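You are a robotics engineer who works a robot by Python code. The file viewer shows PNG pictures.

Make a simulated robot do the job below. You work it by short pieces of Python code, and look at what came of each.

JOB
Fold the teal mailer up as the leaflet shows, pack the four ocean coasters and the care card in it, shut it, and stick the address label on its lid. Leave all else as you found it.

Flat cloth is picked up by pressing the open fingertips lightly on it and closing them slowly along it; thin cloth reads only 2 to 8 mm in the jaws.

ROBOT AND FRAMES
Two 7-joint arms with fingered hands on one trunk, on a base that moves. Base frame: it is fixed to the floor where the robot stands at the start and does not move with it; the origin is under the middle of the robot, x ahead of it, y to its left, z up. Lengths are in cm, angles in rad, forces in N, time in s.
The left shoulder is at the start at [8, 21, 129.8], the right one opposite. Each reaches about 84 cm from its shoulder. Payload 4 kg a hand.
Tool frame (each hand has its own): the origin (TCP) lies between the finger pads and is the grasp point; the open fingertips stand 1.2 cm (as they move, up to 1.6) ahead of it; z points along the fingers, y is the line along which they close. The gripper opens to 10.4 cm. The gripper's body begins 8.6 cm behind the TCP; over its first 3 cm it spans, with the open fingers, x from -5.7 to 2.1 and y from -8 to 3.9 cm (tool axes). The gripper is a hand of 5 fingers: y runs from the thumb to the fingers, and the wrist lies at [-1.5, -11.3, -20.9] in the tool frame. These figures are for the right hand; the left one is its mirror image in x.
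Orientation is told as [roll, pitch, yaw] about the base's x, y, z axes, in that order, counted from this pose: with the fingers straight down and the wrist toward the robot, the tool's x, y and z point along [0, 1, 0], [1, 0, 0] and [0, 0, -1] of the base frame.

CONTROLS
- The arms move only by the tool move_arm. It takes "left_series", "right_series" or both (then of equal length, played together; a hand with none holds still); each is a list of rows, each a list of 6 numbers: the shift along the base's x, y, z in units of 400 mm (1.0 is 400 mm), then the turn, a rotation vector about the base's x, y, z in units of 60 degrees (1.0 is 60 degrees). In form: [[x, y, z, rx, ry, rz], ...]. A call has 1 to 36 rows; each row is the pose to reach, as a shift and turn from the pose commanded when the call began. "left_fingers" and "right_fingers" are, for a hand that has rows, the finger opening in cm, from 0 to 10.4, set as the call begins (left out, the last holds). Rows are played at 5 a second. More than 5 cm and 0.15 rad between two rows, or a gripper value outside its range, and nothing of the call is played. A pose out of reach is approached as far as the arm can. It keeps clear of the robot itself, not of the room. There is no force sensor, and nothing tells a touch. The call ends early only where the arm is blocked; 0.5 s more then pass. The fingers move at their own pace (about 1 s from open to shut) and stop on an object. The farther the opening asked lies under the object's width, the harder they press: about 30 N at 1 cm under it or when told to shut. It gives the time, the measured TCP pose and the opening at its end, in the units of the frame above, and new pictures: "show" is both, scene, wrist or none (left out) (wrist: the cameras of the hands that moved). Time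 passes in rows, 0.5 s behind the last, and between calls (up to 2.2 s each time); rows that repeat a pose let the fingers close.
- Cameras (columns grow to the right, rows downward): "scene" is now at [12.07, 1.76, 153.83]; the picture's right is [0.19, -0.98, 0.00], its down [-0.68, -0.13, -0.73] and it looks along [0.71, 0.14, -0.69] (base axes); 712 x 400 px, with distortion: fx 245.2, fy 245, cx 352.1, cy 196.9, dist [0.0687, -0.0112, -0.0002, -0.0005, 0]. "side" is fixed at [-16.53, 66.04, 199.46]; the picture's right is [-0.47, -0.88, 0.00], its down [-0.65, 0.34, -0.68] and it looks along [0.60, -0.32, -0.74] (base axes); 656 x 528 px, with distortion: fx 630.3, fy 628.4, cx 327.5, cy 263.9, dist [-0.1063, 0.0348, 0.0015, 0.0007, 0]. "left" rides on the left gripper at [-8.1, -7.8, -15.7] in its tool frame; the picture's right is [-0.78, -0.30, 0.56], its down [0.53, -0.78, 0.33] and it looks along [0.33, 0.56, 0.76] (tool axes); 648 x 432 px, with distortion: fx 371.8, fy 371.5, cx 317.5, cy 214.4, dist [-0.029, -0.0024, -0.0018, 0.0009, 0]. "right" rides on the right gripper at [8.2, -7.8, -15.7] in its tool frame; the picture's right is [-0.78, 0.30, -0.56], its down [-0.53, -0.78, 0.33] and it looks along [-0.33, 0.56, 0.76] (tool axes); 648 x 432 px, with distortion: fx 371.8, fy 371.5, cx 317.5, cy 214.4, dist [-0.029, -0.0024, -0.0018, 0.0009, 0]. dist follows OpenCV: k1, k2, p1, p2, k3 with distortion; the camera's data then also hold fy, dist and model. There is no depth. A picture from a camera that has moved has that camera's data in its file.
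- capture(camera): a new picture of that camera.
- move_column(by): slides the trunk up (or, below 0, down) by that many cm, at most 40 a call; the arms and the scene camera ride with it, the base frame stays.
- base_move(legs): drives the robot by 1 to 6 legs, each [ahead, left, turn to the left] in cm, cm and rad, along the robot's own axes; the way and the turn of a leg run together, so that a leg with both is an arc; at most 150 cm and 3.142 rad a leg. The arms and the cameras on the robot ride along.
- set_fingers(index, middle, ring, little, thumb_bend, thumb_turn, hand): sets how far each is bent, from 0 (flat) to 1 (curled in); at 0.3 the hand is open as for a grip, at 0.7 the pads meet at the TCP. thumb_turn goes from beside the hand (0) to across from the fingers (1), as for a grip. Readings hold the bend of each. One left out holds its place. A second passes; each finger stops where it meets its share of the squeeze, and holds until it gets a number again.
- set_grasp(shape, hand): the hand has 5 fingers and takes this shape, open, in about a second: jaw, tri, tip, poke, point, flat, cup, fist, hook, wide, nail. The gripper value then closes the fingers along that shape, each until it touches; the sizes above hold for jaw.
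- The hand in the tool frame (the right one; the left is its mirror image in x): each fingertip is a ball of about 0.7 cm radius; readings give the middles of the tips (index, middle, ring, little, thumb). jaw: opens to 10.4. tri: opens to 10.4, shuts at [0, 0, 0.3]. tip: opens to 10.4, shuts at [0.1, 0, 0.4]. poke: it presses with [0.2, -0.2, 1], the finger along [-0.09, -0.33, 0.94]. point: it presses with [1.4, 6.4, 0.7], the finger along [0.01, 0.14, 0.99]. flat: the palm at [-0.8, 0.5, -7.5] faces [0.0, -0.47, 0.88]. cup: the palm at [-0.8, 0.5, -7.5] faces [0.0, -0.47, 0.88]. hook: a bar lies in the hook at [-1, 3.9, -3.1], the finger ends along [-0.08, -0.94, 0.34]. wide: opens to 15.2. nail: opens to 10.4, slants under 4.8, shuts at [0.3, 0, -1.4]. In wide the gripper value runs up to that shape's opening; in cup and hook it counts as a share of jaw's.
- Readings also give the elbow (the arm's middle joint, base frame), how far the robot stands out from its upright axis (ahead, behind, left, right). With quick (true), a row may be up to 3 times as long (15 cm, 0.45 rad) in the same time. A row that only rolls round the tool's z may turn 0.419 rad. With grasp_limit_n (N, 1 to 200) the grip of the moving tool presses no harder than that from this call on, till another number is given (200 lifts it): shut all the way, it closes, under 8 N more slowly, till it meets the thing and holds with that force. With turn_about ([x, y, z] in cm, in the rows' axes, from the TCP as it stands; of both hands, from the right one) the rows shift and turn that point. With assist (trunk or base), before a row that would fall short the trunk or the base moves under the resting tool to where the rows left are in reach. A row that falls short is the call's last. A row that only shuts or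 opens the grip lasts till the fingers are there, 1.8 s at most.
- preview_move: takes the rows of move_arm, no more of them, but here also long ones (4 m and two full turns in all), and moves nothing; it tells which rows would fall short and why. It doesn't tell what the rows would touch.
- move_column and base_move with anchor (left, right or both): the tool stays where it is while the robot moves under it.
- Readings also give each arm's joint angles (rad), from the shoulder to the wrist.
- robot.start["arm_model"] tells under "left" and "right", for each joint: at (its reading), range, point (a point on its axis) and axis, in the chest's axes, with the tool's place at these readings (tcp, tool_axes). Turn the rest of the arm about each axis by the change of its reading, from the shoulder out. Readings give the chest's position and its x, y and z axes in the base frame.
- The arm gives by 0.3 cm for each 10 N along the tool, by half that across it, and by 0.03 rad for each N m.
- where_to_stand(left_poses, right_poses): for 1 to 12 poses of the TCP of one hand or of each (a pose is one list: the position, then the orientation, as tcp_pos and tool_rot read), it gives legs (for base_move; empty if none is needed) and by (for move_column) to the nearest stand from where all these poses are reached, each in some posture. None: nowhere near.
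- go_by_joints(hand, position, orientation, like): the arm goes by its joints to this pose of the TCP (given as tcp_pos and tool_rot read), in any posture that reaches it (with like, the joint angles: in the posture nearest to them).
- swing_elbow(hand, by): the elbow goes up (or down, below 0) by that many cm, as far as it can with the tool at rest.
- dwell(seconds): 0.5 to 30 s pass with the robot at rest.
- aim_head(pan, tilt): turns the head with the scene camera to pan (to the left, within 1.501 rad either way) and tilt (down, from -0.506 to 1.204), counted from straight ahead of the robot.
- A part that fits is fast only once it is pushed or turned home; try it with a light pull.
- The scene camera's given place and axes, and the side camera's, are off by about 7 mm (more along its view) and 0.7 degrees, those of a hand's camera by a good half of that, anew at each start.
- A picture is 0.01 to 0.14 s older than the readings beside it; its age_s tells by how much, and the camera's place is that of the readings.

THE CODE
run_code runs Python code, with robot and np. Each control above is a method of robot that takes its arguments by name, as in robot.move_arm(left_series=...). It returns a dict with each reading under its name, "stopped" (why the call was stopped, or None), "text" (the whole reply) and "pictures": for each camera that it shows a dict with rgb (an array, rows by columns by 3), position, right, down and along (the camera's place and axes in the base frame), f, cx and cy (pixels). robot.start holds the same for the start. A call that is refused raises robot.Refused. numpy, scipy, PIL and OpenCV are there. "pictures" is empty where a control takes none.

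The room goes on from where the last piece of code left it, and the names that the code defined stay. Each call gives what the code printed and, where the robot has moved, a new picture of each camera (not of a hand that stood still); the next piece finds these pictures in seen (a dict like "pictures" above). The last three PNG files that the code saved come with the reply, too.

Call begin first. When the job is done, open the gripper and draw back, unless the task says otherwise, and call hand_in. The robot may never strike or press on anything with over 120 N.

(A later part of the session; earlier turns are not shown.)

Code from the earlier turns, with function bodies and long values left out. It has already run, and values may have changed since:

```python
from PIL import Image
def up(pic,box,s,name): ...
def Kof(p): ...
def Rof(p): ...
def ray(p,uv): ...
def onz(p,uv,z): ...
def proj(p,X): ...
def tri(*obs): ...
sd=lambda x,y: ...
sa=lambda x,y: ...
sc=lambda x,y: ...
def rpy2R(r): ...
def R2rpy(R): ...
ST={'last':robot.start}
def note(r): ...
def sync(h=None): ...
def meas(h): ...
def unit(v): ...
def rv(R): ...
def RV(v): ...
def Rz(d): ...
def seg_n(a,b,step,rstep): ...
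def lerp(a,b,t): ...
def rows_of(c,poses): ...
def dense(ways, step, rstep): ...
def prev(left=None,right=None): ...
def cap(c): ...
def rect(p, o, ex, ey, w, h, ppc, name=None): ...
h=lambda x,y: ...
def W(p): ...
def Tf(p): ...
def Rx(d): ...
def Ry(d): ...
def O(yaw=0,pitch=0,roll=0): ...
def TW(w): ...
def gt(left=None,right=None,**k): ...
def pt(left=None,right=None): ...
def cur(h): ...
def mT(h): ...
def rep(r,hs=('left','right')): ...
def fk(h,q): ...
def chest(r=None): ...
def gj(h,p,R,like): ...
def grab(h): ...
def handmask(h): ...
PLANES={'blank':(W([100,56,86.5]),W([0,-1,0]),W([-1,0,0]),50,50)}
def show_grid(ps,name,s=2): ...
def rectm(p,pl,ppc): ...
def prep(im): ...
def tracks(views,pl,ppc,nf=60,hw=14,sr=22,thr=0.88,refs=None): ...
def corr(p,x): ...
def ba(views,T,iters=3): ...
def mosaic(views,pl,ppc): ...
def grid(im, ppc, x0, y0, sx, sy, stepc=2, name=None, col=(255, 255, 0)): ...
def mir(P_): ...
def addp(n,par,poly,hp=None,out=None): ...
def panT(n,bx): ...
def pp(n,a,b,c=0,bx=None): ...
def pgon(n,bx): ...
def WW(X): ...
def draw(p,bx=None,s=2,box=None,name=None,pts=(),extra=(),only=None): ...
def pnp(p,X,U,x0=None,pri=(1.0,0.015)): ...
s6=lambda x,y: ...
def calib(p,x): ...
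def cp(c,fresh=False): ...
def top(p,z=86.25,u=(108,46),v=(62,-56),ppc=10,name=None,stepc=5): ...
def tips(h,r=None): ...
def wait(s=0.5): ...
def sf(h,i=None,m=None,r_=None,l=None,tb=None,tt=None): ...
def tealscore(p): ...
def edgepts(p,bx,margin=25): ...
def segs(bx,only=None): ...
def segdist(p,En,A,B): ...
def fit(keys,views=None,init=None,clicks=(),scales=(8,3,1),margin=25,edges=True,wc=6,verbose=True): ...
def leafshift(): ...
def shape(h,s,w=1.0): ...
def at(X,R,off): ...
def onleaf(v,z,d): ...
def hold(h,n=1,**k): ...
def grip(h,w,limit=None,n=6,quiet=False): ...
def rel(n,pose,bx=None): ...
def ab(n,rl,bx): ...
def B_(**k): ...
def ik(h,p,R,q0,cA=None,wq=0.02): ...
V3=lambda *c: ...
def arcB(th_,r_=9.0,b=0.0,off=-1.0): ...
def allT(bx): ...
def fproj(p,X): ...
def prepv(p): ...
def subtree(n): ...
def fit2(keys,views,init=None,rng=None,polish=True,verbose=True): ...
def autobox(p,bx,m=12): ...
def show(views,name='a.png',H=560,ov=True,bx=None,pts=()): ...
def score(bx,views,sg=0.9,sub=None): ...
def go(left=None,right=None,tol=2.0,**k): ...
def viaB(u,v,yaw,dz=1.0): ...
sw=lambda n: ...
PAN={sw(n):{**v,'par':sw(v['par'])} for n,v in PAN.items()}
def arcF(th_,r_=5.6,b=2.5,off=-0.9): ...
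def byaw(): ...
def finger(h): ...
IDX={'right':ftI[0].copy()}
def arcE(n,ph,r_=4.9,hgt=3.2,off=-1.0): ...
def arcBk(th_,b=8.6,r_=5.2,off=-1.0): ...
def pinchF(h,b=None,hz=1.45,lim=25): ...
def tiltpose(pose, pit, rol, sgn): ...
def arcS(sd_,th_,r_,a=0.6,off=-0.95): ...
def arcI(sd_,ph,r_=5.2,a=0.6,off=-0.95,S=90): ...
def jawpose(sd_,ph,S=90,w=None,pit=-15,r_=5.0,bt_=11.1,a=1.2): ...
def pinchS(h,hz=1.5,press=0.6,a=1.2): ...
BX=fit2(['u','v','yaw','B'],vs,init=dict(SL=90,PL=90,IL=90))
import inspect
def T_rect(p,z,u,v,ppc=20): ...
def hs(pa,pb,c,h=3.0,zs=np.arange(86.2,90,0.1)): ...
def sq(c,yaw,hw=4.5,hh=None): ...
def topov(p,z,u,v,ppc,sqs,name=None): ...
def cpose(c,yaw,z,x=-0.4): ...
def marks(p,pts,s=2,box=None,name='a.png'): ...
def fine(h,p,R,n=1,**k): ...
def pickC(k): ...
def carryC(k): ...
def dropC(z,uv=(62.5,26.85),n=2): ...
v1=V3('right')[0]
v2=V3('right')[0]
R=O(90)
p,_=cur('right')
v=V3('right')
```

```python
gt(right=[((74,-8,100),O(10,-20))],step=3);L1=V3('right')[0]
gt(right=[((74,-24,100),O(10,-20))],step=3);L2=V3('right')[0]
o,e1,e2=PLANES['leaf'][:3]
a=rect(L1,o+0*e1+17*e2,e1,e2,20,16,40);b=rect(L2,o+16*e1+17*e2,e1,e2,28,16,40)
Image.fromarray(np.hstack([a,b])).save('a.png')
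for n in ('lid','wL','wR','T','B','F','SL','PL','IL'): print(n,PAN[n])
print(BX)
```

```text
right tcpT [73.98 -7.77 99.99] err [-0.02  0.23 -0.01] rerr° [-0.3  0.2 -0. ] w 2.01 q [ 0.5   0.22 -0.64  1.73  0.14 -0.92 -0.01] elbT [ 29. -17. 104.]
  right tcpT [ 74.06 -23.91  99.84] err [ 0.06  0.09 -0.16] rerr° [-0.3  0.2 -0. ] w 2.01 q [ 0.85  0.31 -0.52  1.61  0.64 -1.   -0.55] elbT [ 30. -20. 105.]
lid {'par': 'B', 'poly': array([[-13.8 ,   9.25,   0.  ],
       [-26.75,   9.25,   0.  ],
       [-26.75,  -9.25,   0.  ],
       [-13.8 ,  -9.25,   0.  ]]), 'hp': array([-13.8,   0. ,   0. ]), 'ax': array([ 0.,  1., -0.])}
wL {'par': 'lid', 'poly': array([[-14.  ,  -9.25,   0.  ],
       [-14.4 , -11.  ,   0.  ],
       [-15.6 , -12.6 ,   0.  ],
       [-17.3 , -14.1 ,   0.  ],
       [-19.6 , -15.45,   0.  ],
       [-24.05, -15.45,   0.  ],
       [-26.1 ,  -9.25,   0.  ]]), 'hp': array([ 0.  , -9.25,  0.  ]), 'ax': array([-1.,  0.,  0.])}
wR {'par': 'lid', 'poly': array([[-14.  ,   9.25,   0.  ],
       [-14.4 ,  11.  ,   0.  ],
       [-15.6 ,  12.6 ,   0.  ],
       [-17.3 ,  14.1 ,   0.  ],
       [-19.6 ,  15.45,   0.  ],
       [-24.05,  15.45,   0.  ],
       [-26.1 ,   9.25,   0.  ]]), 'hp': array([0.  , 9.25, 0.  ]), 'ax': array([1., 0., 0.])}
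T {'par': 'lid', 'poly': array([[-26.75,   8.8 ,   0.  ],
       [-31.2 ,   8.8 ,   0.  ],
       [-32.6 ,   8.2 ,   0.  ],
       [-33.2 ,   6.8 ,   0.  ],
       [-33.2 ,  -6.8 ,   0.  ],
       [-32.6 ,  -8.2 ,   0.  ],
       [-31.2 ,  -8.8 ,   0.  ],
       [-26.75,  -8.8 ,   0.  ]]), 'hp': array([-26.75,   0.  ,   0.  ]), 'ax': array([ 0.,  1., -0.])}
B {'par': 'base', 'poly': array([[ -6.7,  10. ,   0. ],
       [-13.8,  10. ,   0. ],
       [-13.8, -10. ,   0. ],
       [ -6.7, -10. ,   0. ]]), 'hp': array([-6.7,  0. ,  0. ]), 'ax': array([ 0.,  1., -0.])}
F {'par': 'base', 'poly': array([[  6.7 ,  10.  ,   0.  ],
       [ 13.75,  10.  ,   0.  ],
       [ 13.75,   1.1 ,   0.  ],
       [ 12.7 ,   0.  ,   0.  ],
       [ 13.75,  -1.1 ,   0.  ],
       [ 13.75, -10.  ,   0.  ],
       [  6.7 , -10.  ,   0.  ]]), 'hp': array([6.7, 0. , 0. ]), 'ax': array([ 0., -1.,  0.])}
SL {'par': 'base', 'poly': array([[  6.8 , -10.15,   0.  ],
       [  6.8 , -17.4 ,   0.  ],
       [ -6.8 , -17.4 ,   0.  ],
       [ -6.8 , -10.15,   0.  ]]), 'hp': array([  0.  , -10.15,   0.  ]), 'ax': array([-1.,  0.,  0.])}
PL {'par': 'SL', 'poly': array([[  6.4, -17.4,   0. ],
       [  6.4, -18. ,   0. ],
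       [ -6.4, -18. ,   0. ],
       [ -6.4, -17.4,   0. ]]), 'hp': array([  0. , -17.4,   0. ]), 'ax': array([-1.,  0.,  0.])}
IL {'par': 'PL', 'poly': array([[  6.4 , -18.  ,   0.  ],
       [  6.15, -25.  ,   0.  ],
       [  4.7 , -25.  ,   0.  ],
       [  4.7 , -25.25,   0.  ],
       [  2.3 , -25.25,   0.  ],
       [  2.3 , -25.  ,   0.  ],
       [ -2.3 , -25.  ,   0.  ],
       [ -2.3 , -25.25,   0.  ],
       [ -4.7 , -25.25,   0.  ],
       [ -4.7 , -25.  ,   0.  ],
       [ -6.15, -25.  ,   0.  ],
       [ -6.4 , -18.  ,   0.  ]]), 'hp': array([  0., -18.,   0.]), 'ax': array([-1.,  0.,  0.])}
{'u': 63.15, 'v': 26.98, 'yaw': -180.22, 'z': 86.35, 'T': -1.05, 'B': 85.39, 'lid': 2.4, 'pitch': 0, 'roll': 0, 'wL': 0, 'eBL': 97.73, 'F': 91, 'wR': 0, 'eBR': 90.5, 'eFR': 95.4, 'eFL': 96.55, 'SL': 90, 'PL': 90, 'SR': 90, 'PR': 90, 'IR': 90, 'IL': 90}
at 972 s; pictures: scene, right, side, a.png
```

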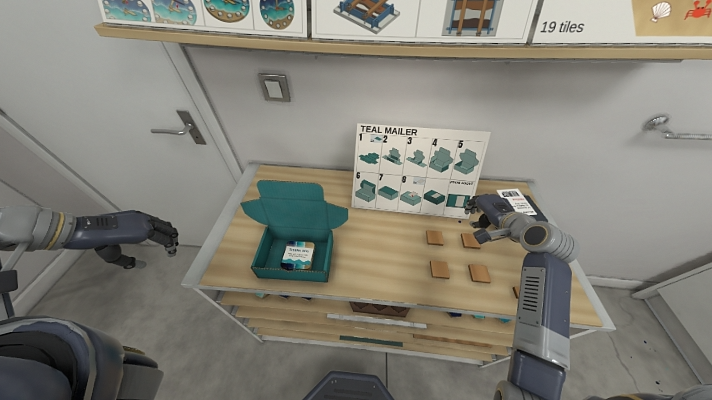

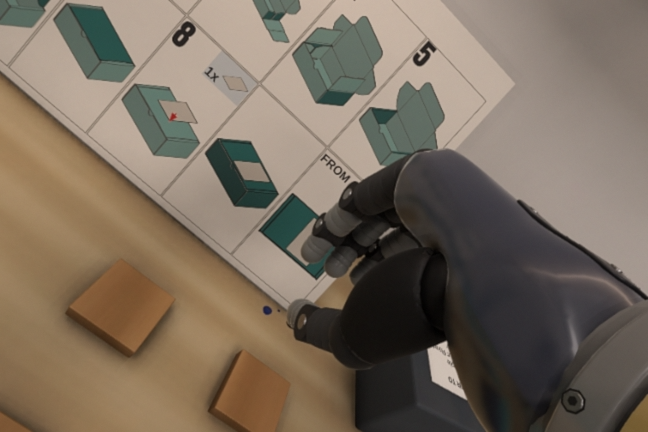

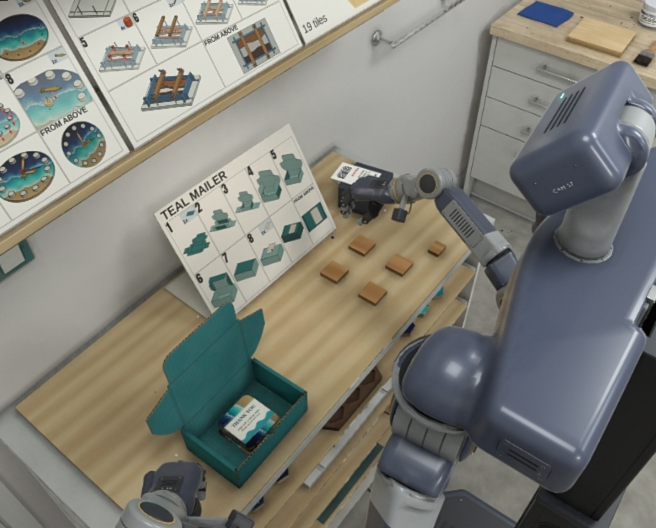

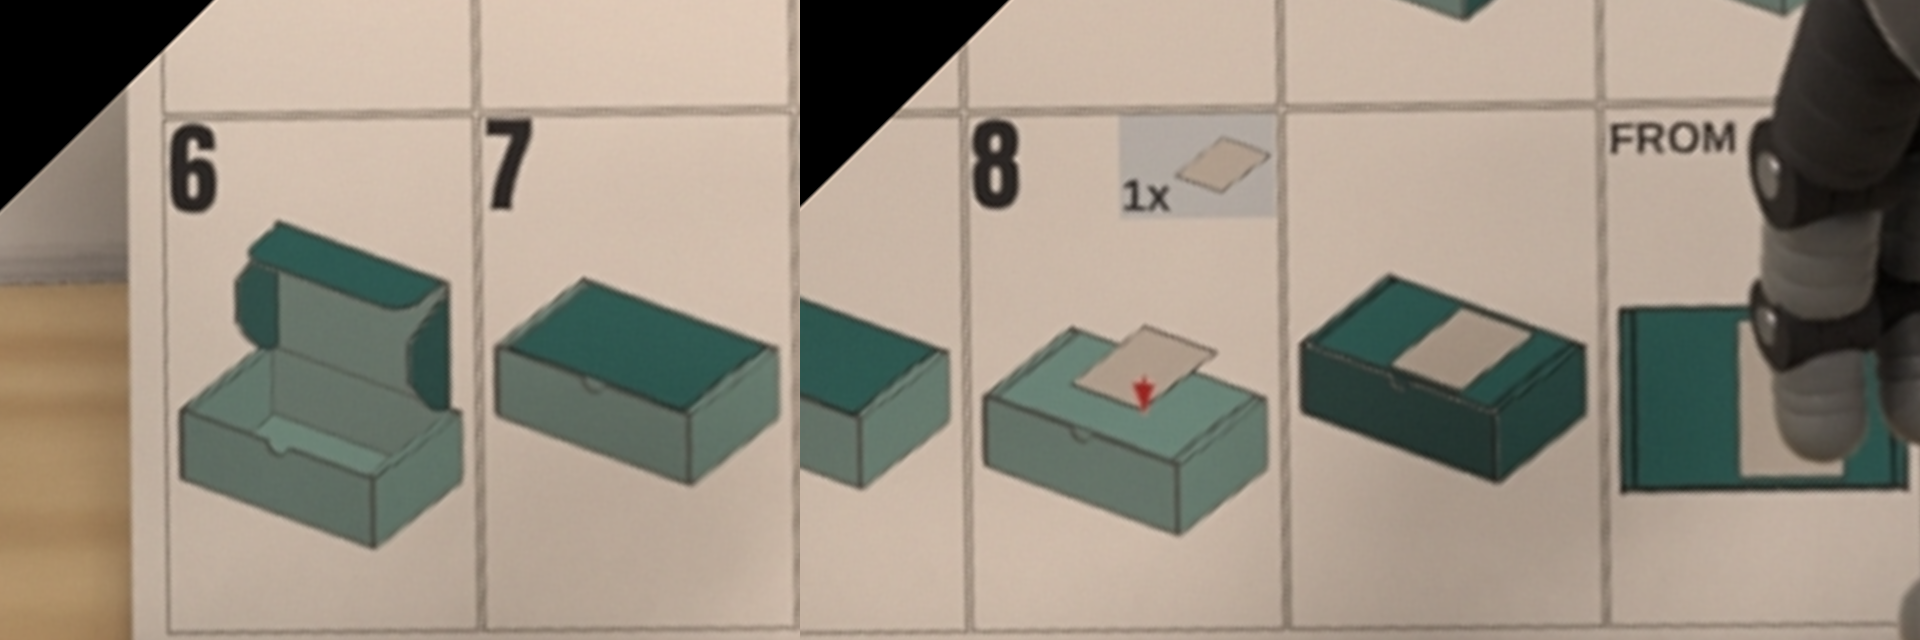

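```python
gt(right=[((62,-20,106),O(10,-15)),((52,-20,108),O(30,-10))],left=[((50,40,110),O(-40,-5)),((48,32,110),O(-30,-10))],step=3)
r=robot.base_move(legs=[[0,20,0]]);note(r);sync()
note(robot.aim_head(pan=0,tilt=0.85))
print(Tf(chest()[0]),cur('right')[0],cur('left')[0])
print(finger('right'));print(finger('left'))
print(IDX)
```

```text
left tcpT [ 48.04  31.92 110.3 ] err [ 0.04 -0.08  0.3 ] rerr° [ 0.1 -0.  -0.2] w 3.48 q [ 1.79  0.08 -0.91  2.44  1.01 -2.01 -0.72] elbT [ 24.  29. 104.]
  right tcpT [ 52.04 -19.85 108.07] err [0.04 0.15 0.07] rerr° [ 0.  -0.2 -0. ] w 2.01 q [ 1.1   0.09 -0.31  2.28  0.88 -1.91 -0.8 ] elbT [ 26. -15. 104.]
[ 17.74  26.84 133.87] [ 52.18   0.27 108.03] [ 47.94  52.13 110.23]
[0.0, 1.0, 1.0, 1.0, 0.99, 0.87] [[1.23, 9.62, -2.38], [-0.96, -0.68, -5.8], [-2.54, -0.96, -6.3], [-3.73, -1.04, -6.7], [1.81, 3.17, -2.71]]
[[ 1.23  9.62 -2.38]
 [-0.96 -0.68 -5.8 ]
 [-2.54 -0.96 -6.3 ]
 [-3.73 -1.04 -6.7 ]
 [ 1.81  3.17 -2.71]]
[0.0, 1.0, 1.0, 1.0, 0.99, 0.87] [[-1.2, 9.5, -2.48], [0.93, -0.81, -5.66], [2.59, -0.89, -6.3], [3.69, -0.99, -6.71], [-1.88, 3.08, -2.65]]
[[-1.2   9.5  -2.48]
 [ 0.93 -0.81 -5.66]
 [ 2.59 -0.89 -6.3 ]
 [ 3.69 -0.99 -6.71]
 [-1.88  3.08 -2.65]]
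{'right': array([ 1.21,  9.67, -2.38]), 'left': array([-1.22,  9.83, -2.56])}
at 988 s; pictures: scene, right, left, side
```

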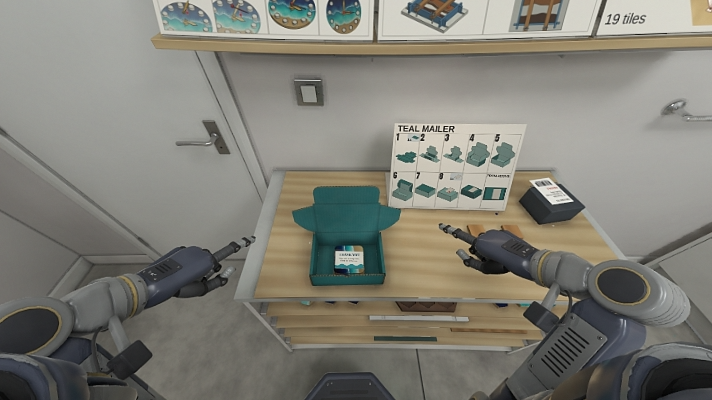

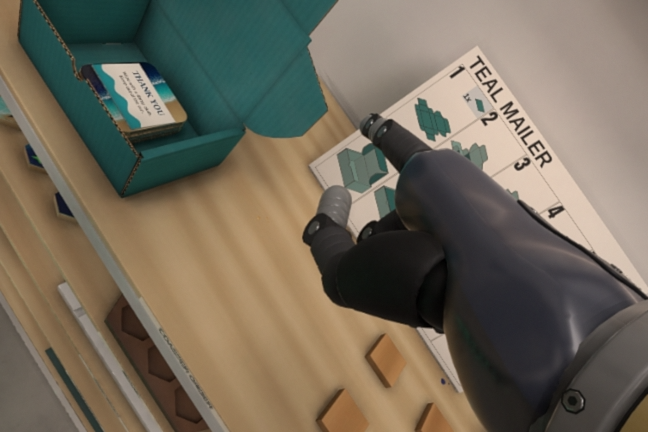

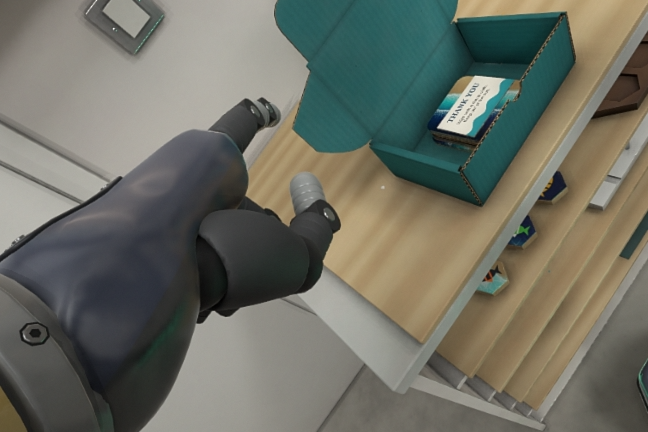

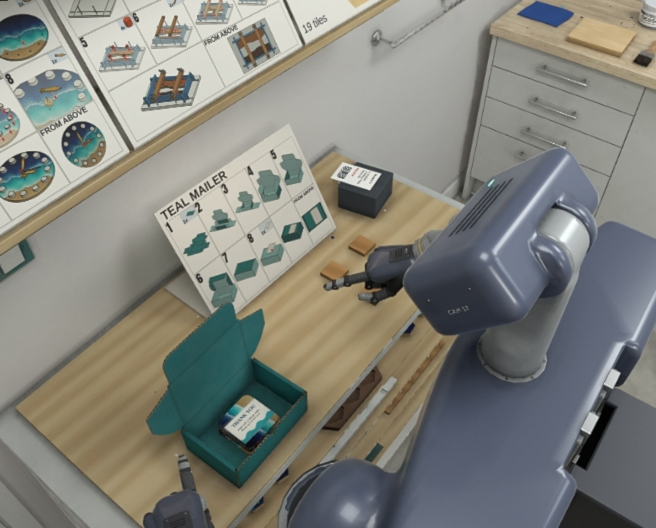

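```python
IDX={'right':np.array([1.22,9.65,-2.38]),'left':np.array([-1.21,9.65,-2.5])}
vs=V3('side','scene','right','left')
b=fit2(['u','v','yaw','B','lid','T','wL','wR'],vs)
a=draw(vs[2],b,s=2,box=(0,0,400,250));c=draw(vs[3],b,s=2,box=(248,0,648,250))
Image.fromarray(np.hstack([a,c])).save('a.png');show(vs[:2],'b.png',bx=b)
```

```text
{'u': 63.1, 'v': 26.97, 'yaw': -179.37, 'B': 84.84, 'lid': 3.68, 'T': -2.56, 'wL': 2.16, 'wR': 1.27} score 651
side box (134, 289, 318, 499) scale 2.67 x0 0
scene box (278, 174, 413, 297) scale 4.55 x0 495
at 988 s; pictures: a.png, b.png
```

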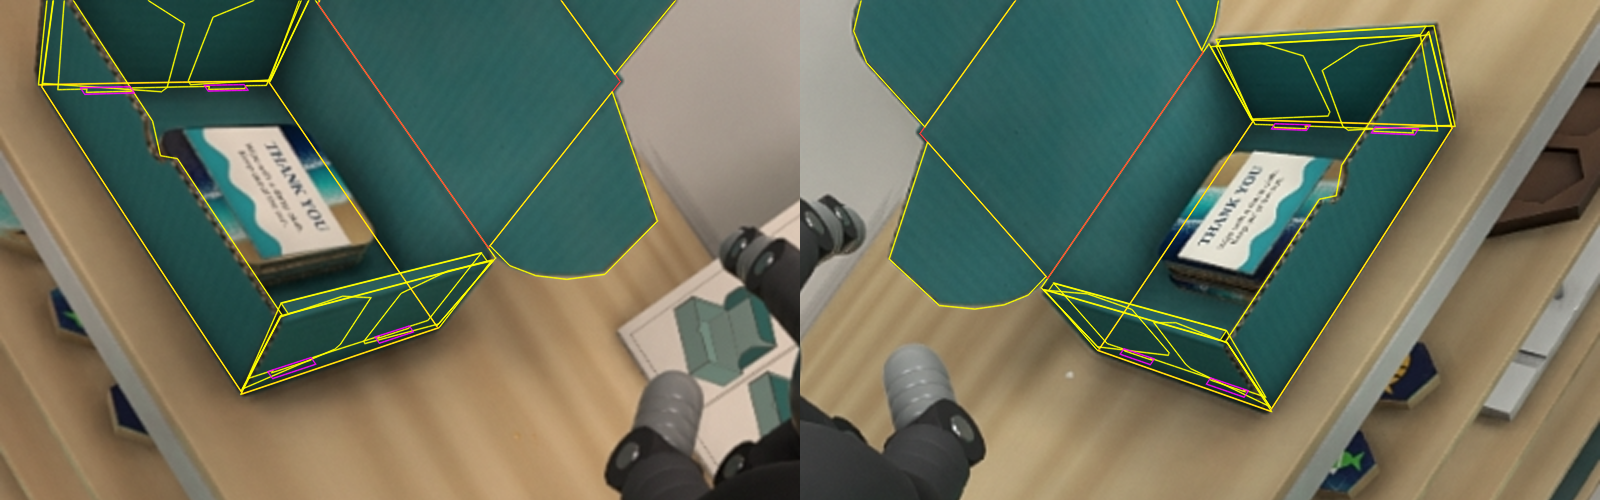

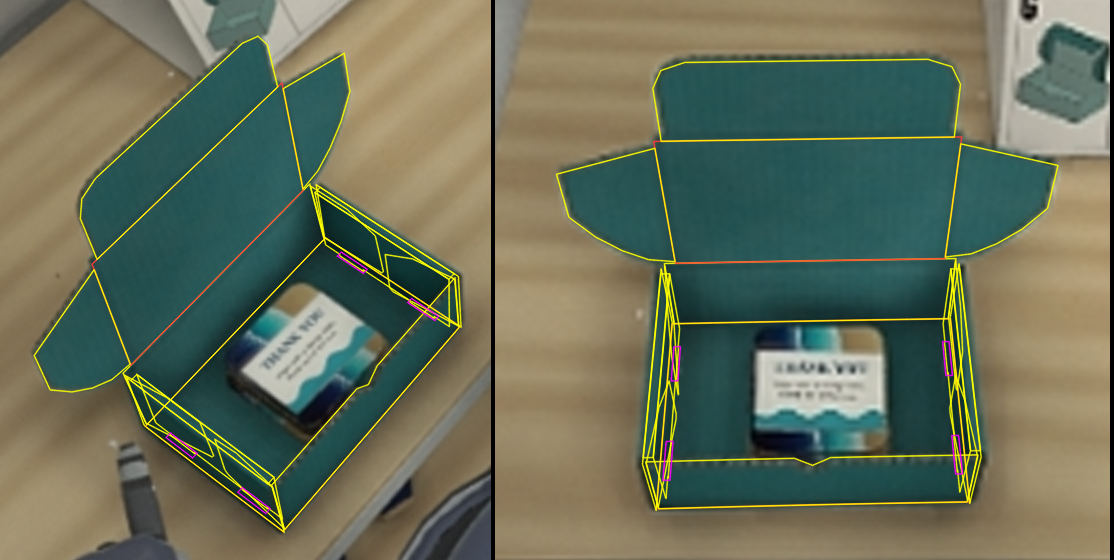

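```python
BX.update(b);BX['yaw']=-179.7
def lidpt(s,b_,off,bx=None): return pp('lid',-13.8-s,b_,off,bx)
def wingpt(sd_,ph,s=8.0,r_=4.6,off=-0.85,bx=None):
    n='w'+sd_;sg=1 if sd_=='R' else -1;bb=dict(bx or BX);bb[n]=ph
    return pp(n,-13.8-s,sg*(9.25+r_),off,bb)
RfR=O(35,-20);RfL=O(-35,-20)
RwR=O(90);RwL=O(-90)
print(lidpt(8.5,-5,0.85),wingpt('L',0),wingpt('L',93))
iR=lambda X,R:at(X,R,IDX['right']);iL=lambda X,R:at(X,R,IDX['left'])
X0=wingpt('L',0,off=-1.8)
Lw=[iL((62,52,108),O(-60,-5)),iL(X0+[0,5,2],RwL),iL(X0,RwL)]
Rw_=[iR((58,22,106),RfR),iR(lidpt(8.5,-5,4),RfR),iR(lidpt(8.5,-5,0.9),RfR)]
pt(left=Lw+[iL(wingpt('L',p_),RwL) for p_ in(0,30,60,93)],right=Rw_+[Rw_[-1]]*4)
```

```text
[ 69.78  32.01 101.94] [ 71.42  40.86 101.4 ] [ 65.96  36.84 101.54]
every row is in reach
left fingertips at the last pose, as now bent (base frame): [[43.7, 61.6, 101.5], [41.1, 71.9, 104.7], [42.5, 72.6, 105.3], [43.6, 73.2, 105.7], [40.4, 67.2, 101.7]]
right fingertips at the last pose, as now bent (base frame): [[49.2, 58.7, 102.0], [45.8, 48.2, 101.7], [46.8, 47.0, 102.0], [47.8, 46.3, 102.4], [45.6, 53.6, 100.1]]
at 988 s; pictures: scene, side
```

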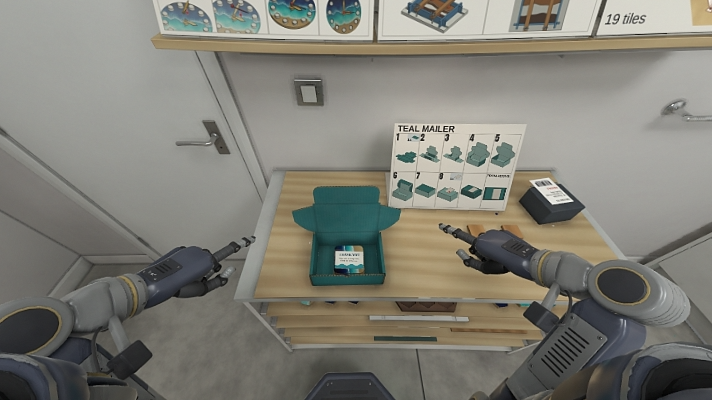

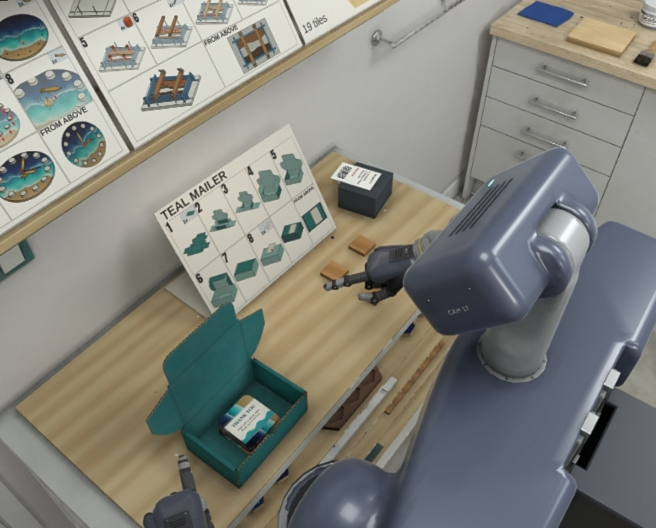

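```python
gt(left=Lw[:2],right=Rw_[:2],step=3)
gt(left=[Lw[2],iL(wingpt('L',0,off=-1.0),RwL)],right=[Rw_[2],Rw_[2]],step=1.2)
print(tips('left')[0],tips('right')[0])
gt(left=[iL(wingpt('L',p_),RwL) for p_ in range(5,51,5)],step=0.6)
vs=V3('side','scene','right')
b=fit2(['u','v','yaw','B','lid','T','wL'],vs,init={'wL':50})
show(vs,bx=b)
```

```text
left tcpT [ 73.46  55.55 100.67] err [-0.12  0.03 -0.2 ] rerr° [-0.2 -0.1 -0.1] w 5.01 q [ 0.68  1.09 -0.9   0.77  1.42 -1.67 -1.62] elbT [ 45.  65. 119.]
  right tcpT [60.51 25.97 96.44] err [-0.06 -0.29 -0.04] rerr° [ 0.1 -0.1 -0.2] w 5.11 q [ 0.48 -0.21 -0.74  1.92  0.29 -0.84 -0.51] elbT [ 18.   9. 105.]
  left tcpT [72.9  50.19 98.87] err [ 0.12 -0.32 -0.02] rerr° [-0.2 -0.1 -0. ] w 5.01 q [ 0.65  1.   -0.94  0.9   1.4  -1.59 -1.51] elbT [ 44.  64. 117.]
  right tcpT [63.65 26.12 96.38] err [-0.02 -0.15 -0.02] rerr° [ 0.1 -0.1 -0.2] w 5.11 q [ 0.47 -0.07 -0.78  1.83  0.3  -0.83 -0.41] elbT [ 22.   6. 104.]
[ 71.69  40.71 101.39] [ 69.65  31.77 102.07]
  left tcpT [68.82 49.45 98.95] err [ 0.01 -0.05 -0.05] rerr° [-0.2 -0.1 -0. ] w 5.35 q [ 0.77  0.89 -0.97  1.14  1.35 -1.62 -1.42] elbT [ 41.  65. 114.]
{'u': 64.86, 'v': 24.51, 'yaw': -154.47, 'B': 83.25, 'lid': 4.88, 'T': -17.02, 'wL': -4.17} score 375
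side box (152, 284, 305, 480) scale 2.86 x0 0
scene box (278, 160, 408, 303) scale 3.92 x0 441
right box (0, 0, 648, 432) scale 1.23 x0 954
at 997 s; pictures: scene, right, left, side, a.png
```

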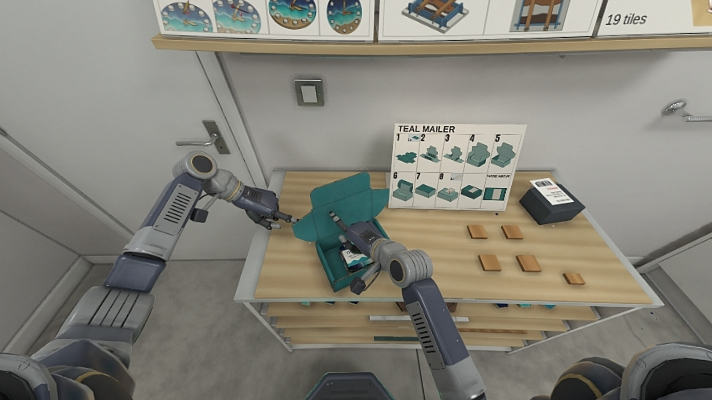

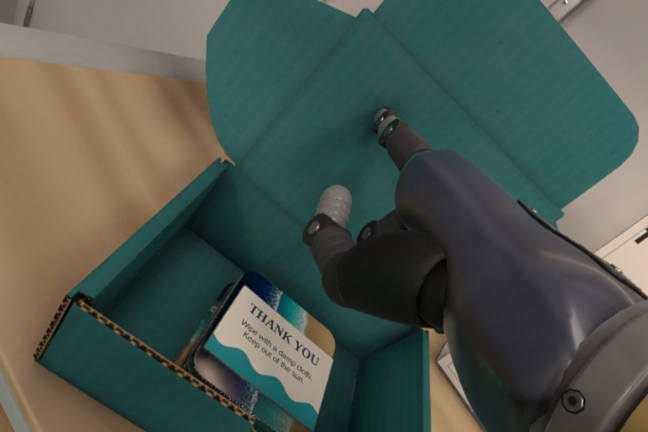

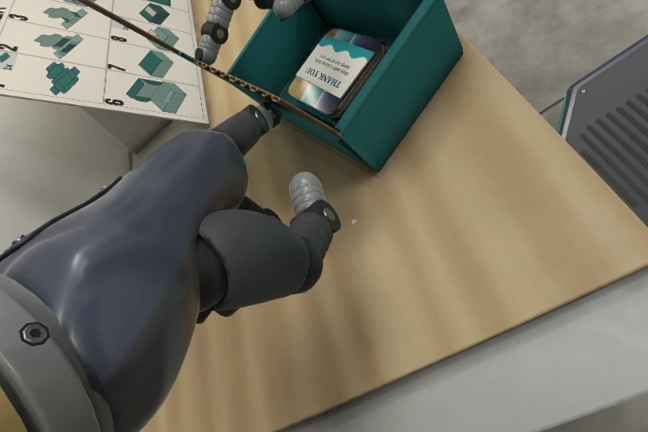

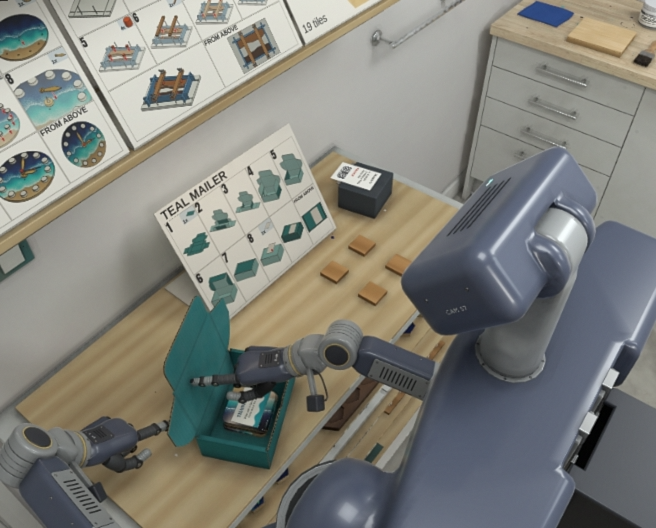

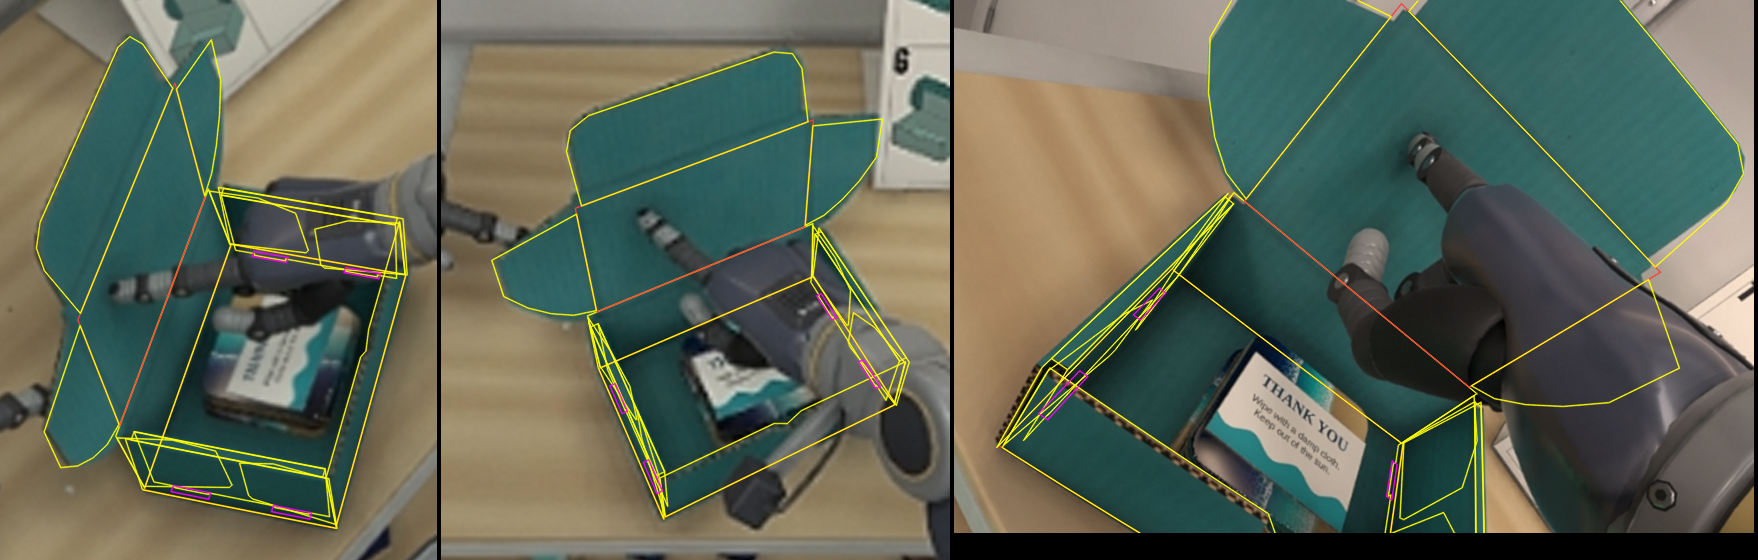

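```python
pl,Rl_=cur('left');pr,Rr_=cur('right')
gt(left=[(pl+[1,3,0],Rl_),(pl+[-2,8,3],Rl_)],right=[(pr+[-3,-2,0.5],Rr_),(pr+[-9,-12,8],Rr_)],step=2)
r=robot.move_column(by=11);note(r);sync()
shape('right','jaw');grip('right',4.0,limit=200,quiet=True)
vs=V3('side','scene','right','left')
b=fit2(['u','v','yaw','B','lid','T','wL','wR'],vs,init=dict(u=64.86,v=24.5,yaw=-154.5,B=85,lid=3,T=-2,wL=2))
show(vs[:3],bx=b);print(cur('left')[0],cur('right')[0],Tf(chest()[0]))
```

```text
left tcpT [ 66.75  57.21 102.03] err [-0.06 -0.29  0.03] rerr° [-0.2 -0.1 -0.1] w 5.08 q [ 0.92  0.96 -0.94  1.13  1.41 -1.77 -1.51] elbT [ 39.  68. 116.]
  right tcpT [ 54.71  14.1  104.56] err [ 0.04 -0.17  0.16] rerr° [ 0.  -0.  -0.1] w 5.04 q [ 0.62 -0.33 -0.33  2.31  0.67 -1.36 -0.88] elbT [ 16.  12. 106.]
{'u': 64.69, 'v': 24.46, 'yaw': -154.35, 'B': 83.82, 'lid': 1.96, 'T': 0.19, 'wL': 2.98, 'wR': 3.67} score 675
side box (158, 284, 306, 480) scale 2.86 x0 0
scene box (285, 188, 404, 316) scale 4.38 x0 427
right box (0, 0, 648, 432) scale 1.23 x0 952
[ 66.88  57.32 112.99] [ 54.73  13.97 115.37] [ 17.92  27.01 144.86]
at 1007 s; pictures: scene, right, left, side, a.png
```

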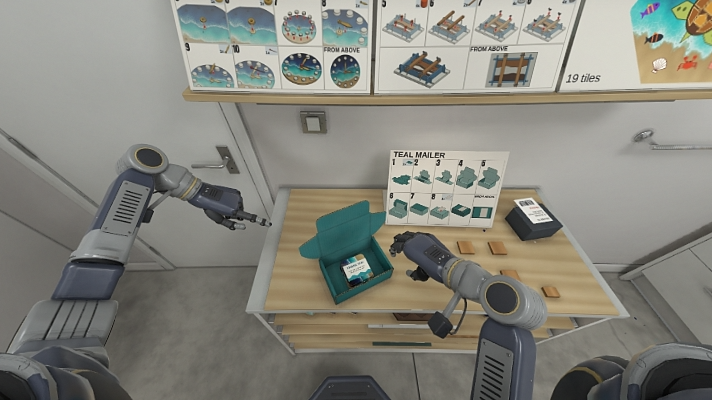

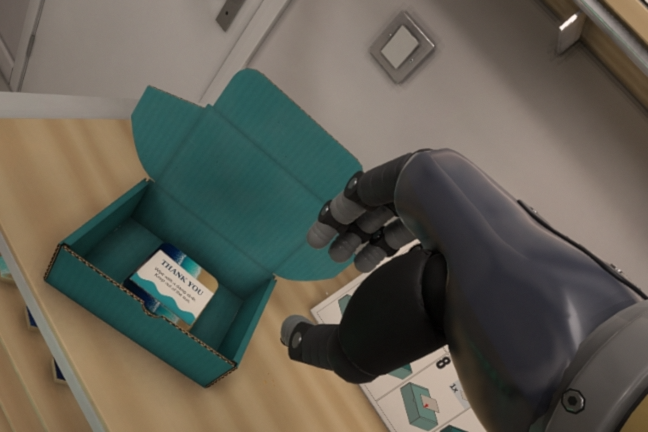

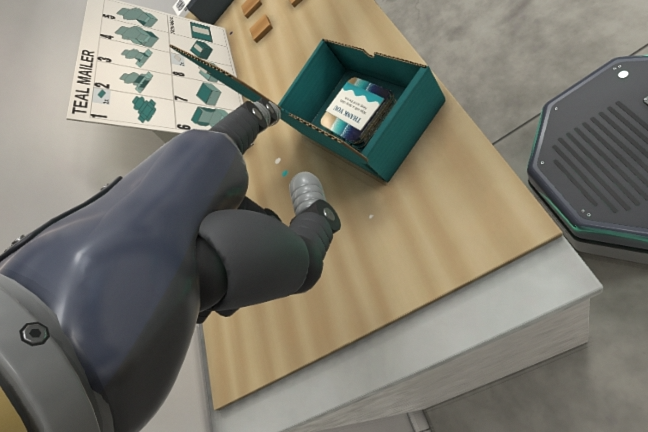

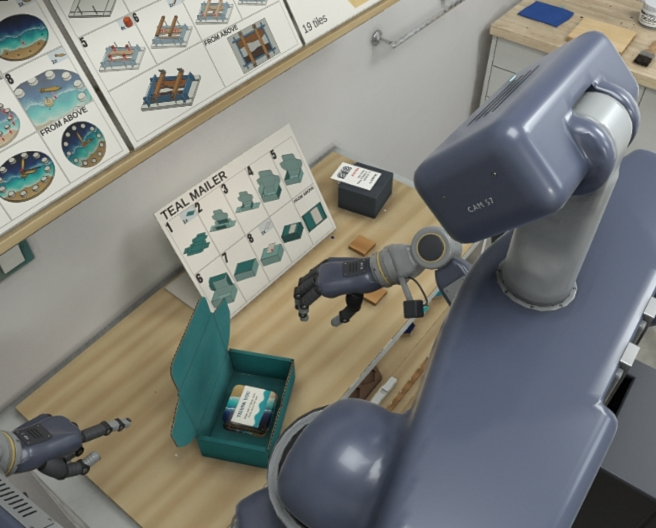

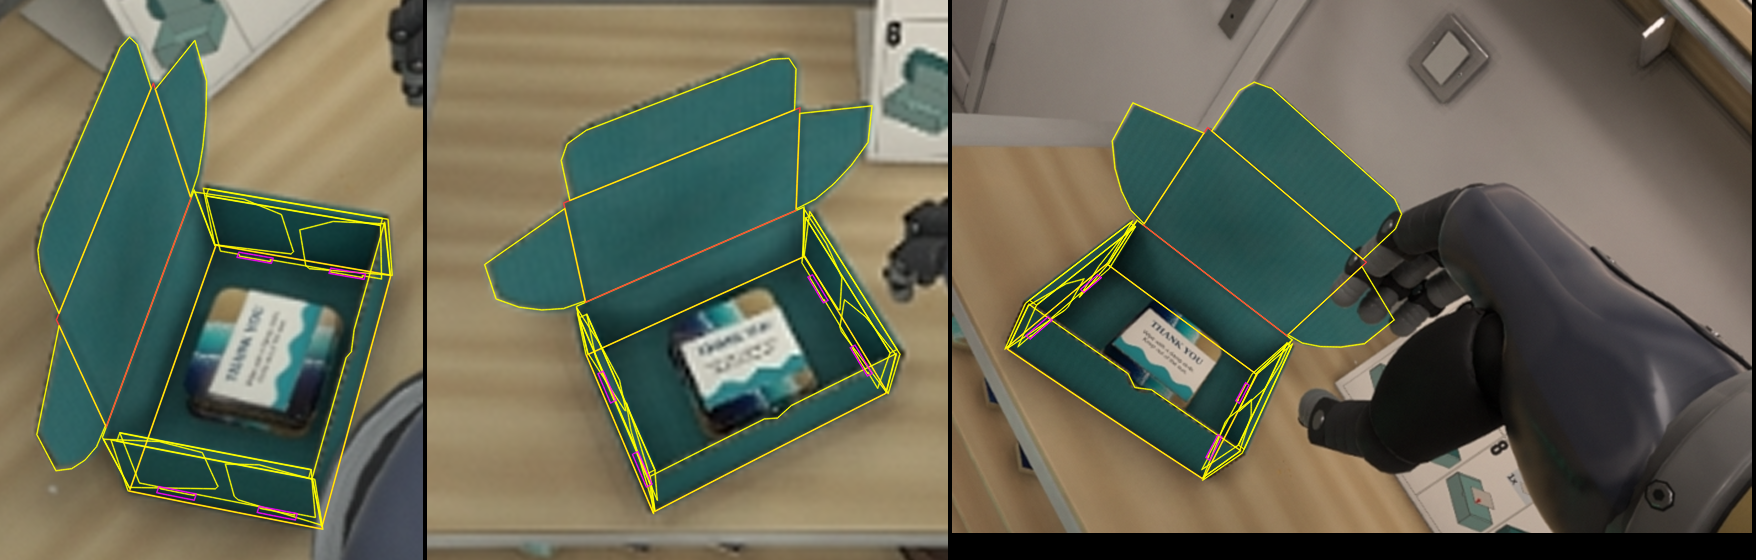

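```python
BX.update(b)
def tuckpose(b_,s=15.2,dz=0,bx=None):
    bx=bx or BX;X=pp('T',-13.8-s,b_,0,bx);return (X+[0,0,dz],O(bx['yaw']+180))
def Tn(): pass
w=[((60,20,118),O(30,-10)),tuckpose(-5.5,dz=9),tuckpose(-5.5)]
b2=B_(u=64.5,v=25.5,yaw=-180)
print(w[-1][0],tuckpose(-5.5,bx=b2)[0])
pt(right=w+[tuckpose(-5.5,bx=b2)])
```

```text
[ 70.04  33.13 108.57] [ 73.08  31.   108.57]
every row is in reach
right fingertips at the last pose, as now bent (base frame): [[54.6, 61.2, 108.3], [55.3, 59.7, 108.3], [56.1, 58.3, 108.7], [57.0, 57.0, 109.9], [50.0, 58.4, 108.4]]
at 1007 s; pictures: scene, side
```

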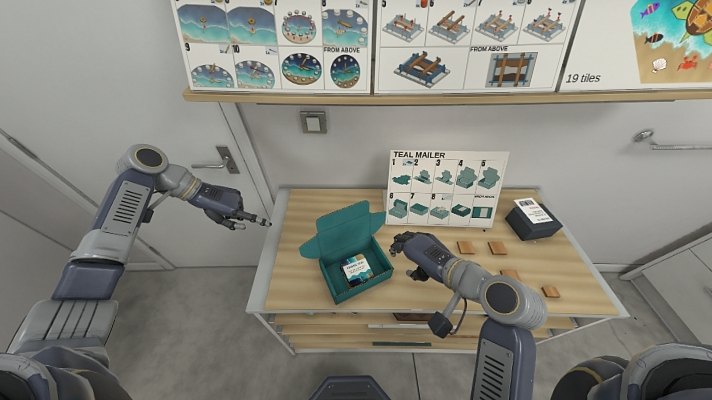

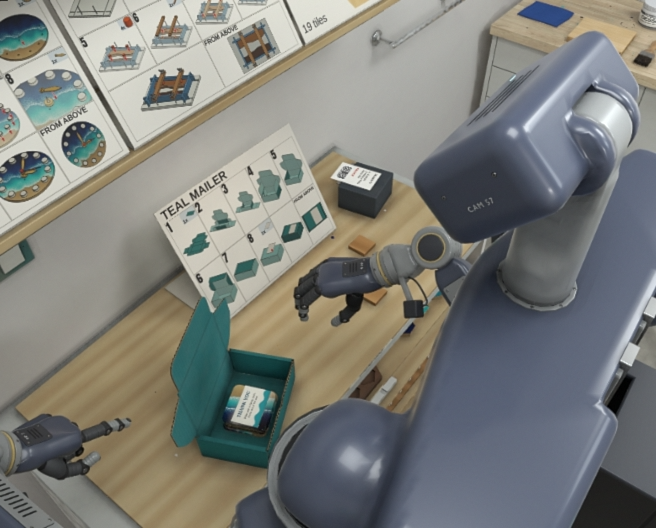

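```python
gt(right=w[:2],step=3)
gt(right=[w[2]],step=1.5)
grip('right',0,limit=25,n=6)
print(tips('right'))
path=[tuckpose(-5.5,bx=B_(u=BX['u']+t*(63.8-BX['u']),v=BX['v']+t*(26-BX['v']),yaw=BX['yaw']+t*(-183-BX['yaw']))) for t in np.linspace(0,1,10)[1:]]
gt(right=path,step=0.6,rstep=0.04)
vs=V3('side','scene','right','left')
b=fit2(['u','v','yaw','B','lid','T','wL','wR'],vs,init=dict(u=64.2,v=25.8,yaw=-180))
show([vs[0],vs[1],vs[3]],bx=b)
```

```text
right tcpT [ 69.96  33.23 117.58] err [-0.08  0.1   0.01] rerr° [-0.   0.  -0.1] w 4.04 q [-0.1   0.76 -0.68  1.52  0.26 -1.5   0.39] elbT [ 45.   6. 122.]
  right tcpT [ 69.91  33.3  108.56] err [-0.13  0.17 -0.01] rerr° [ 0.  -0.1 -0.1] w 4.04 q [-0.06  0.6  -0.74  1.41  0.17 -1.25  0.39] elbT [ 42.   6. 119.]
  right tcpT [ 69.86  33.31 108.55] err [-0.17  0.18 -0.02] rerr° [ 0.1  0.  -0. ] w 0.0 q [-0.06  0.6  -0.74  1.42  0.17 -1.25  0.39] elbT [ 42.   6. 119.]
[[ 69.97  33.96 108.15]
 [ 70.58  32.43 108.13]
 [ 71.17  30.85 108.52]
 [ 71.78  29.61 109.66]
 [ 69.1   33.08 108.35]]
  right tcpT [ 72.48  31.15 108.6 ] err [-0.17  0.11  0.03] rerr° [0.1 0.1 0.1] w 0.0 q [-0.19  0.66 -0.67  1.3  -0.09 -1.42  0.89] elbT [ 43.   8. 120.]
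{'u': 63.92, 'v': 26.21, 'yaw': -187.39, 'B': 84.64, 'lid': 4.15, 'T': 2.66, 'wL': 4.13, 'wR': 8.38} score 535
side box (131, 286, 319, 493) scale 2.71 x0 0
scene box (292, 198, 413, 311) scale 4.96 x0 512
left box (0, 0, 648, 432) scale 1.23 x0 1115
at 1018 s; pictures: scene, right, side, a.png
```

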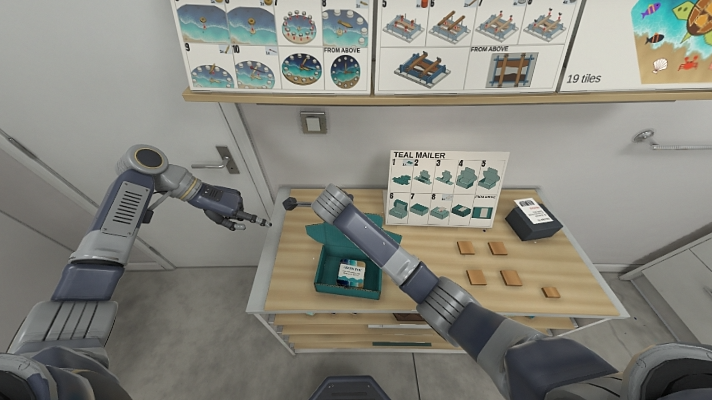

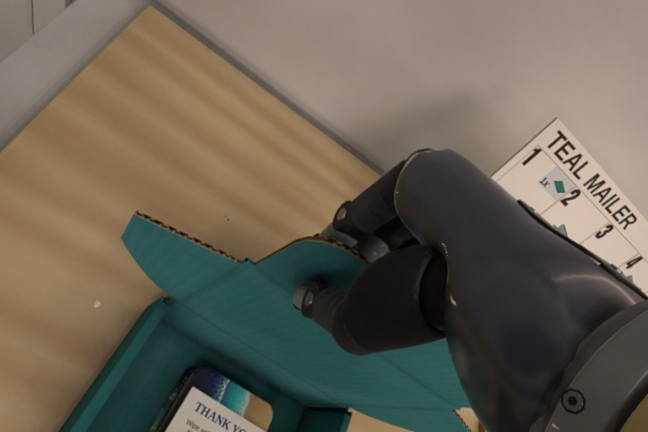

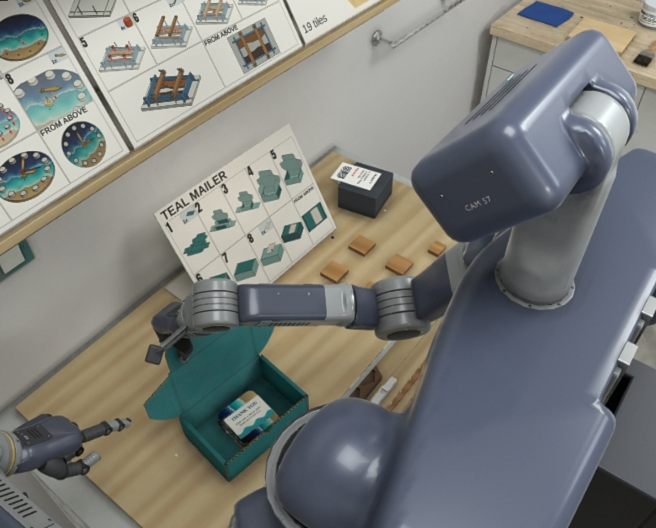

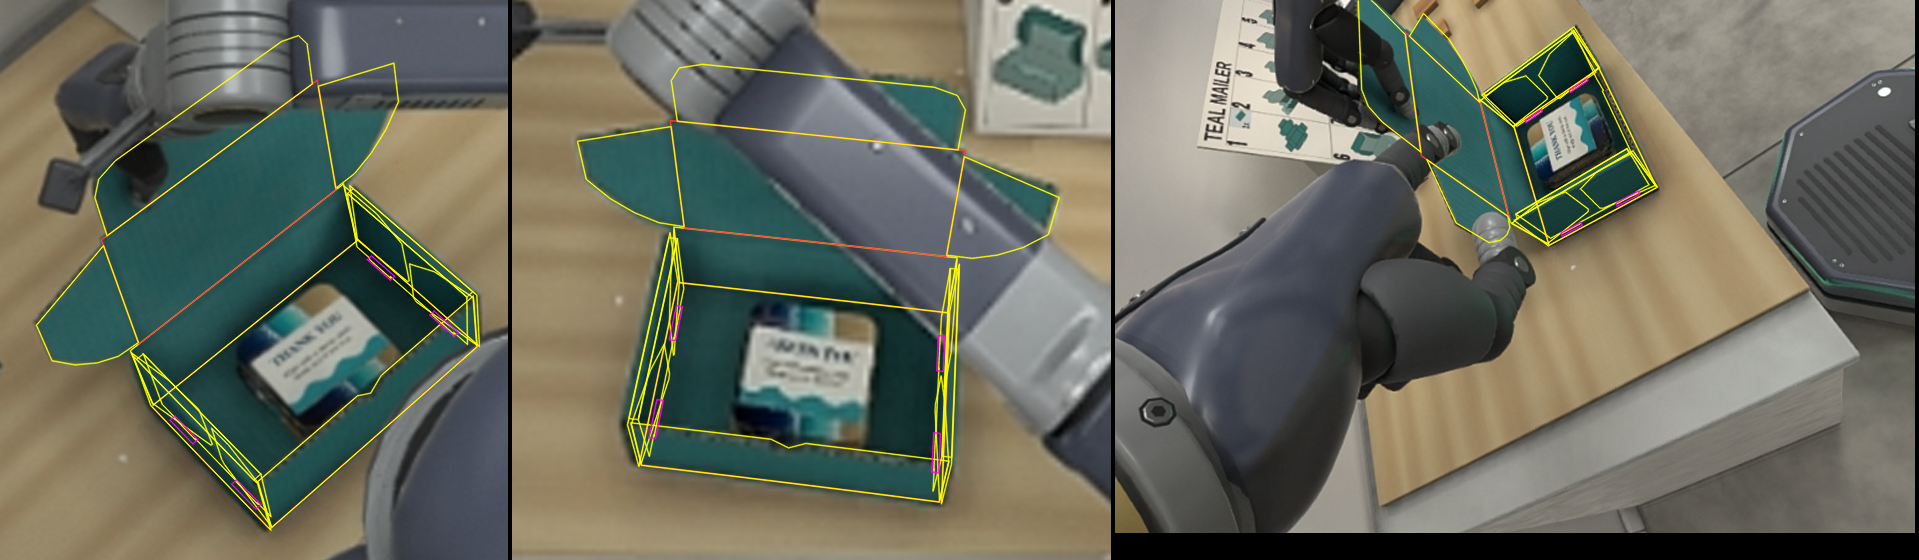

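```python
BX.update(b);BX.update(yaw=-186,wL=3,wR=3)
RwL=O(-95)
wp=lambda ph,off=-0.85,bx=None:iL(wingpt('L',ph,9.0,4.8,off,bx),RwL)
X0=wingpt('L',0,9.0,4.8,-2.0)
gt(left=[iL(X0+[0,6,3],RwL)],step=3)
gt(left=[iL(X0,RwL),wp(0,-1.1)],step=1.2)
gt(left=[wp(p_) for p_ in range(5,46,5)],step=0.6)
vs=V3('side','scene','right','left')
b=fit2(['u','v','yaw','B','lid','T','wL'],vs,init={'wL':35,'yaw':-183})
show([vs[0],vs[2],vs[3]],bx=b)
```

```text
left tcpT [ 76.86  54.8  103.1 ] err [-0.08  0.11  0.23] rerr° [ 0.1 -0.1  0.3] w 5.08 q [ 0.34  1.21 -0.88  0.04  1.46 -1.52 -2.09] elbT [ 51.  58. 133.]
  left tcpT [75.97 48.78 99.89] err [-0.07 -0.01 -0.  ] rerr° [ 0.1 -0.  -0.2] w 5.14 q [ 0.34  1.06 -0.87  0.28  1.41 -1.44 -1.92] elbT [ 49.  58. 129.]
  left tcpT [71.93 48.32 99.98] err [-0.16 -0.07  0.  ] rerr° [0.1 0.3 0.1] w 4.93 q [ 0.55  0.91 -0.99  0.69  1.38 -1.45 -1.74] elbT [ 45.  62. 126.]
{'u': 62.86, 'v': 26.24, 'yaw': -186.41, 'B': 84.98, 'lid': -0.11, 'T': 2.47, 'wL': 48.23} score 453
side box (153, 285, 323, 496) scale 2.65 x0 0
right box (0, 0, 648, 432) scale 1.23 x0 455
left box (0, 0, 648, 432) scale 1.23 x0 1259
at 1025 s; pictures: scene, left, side
```

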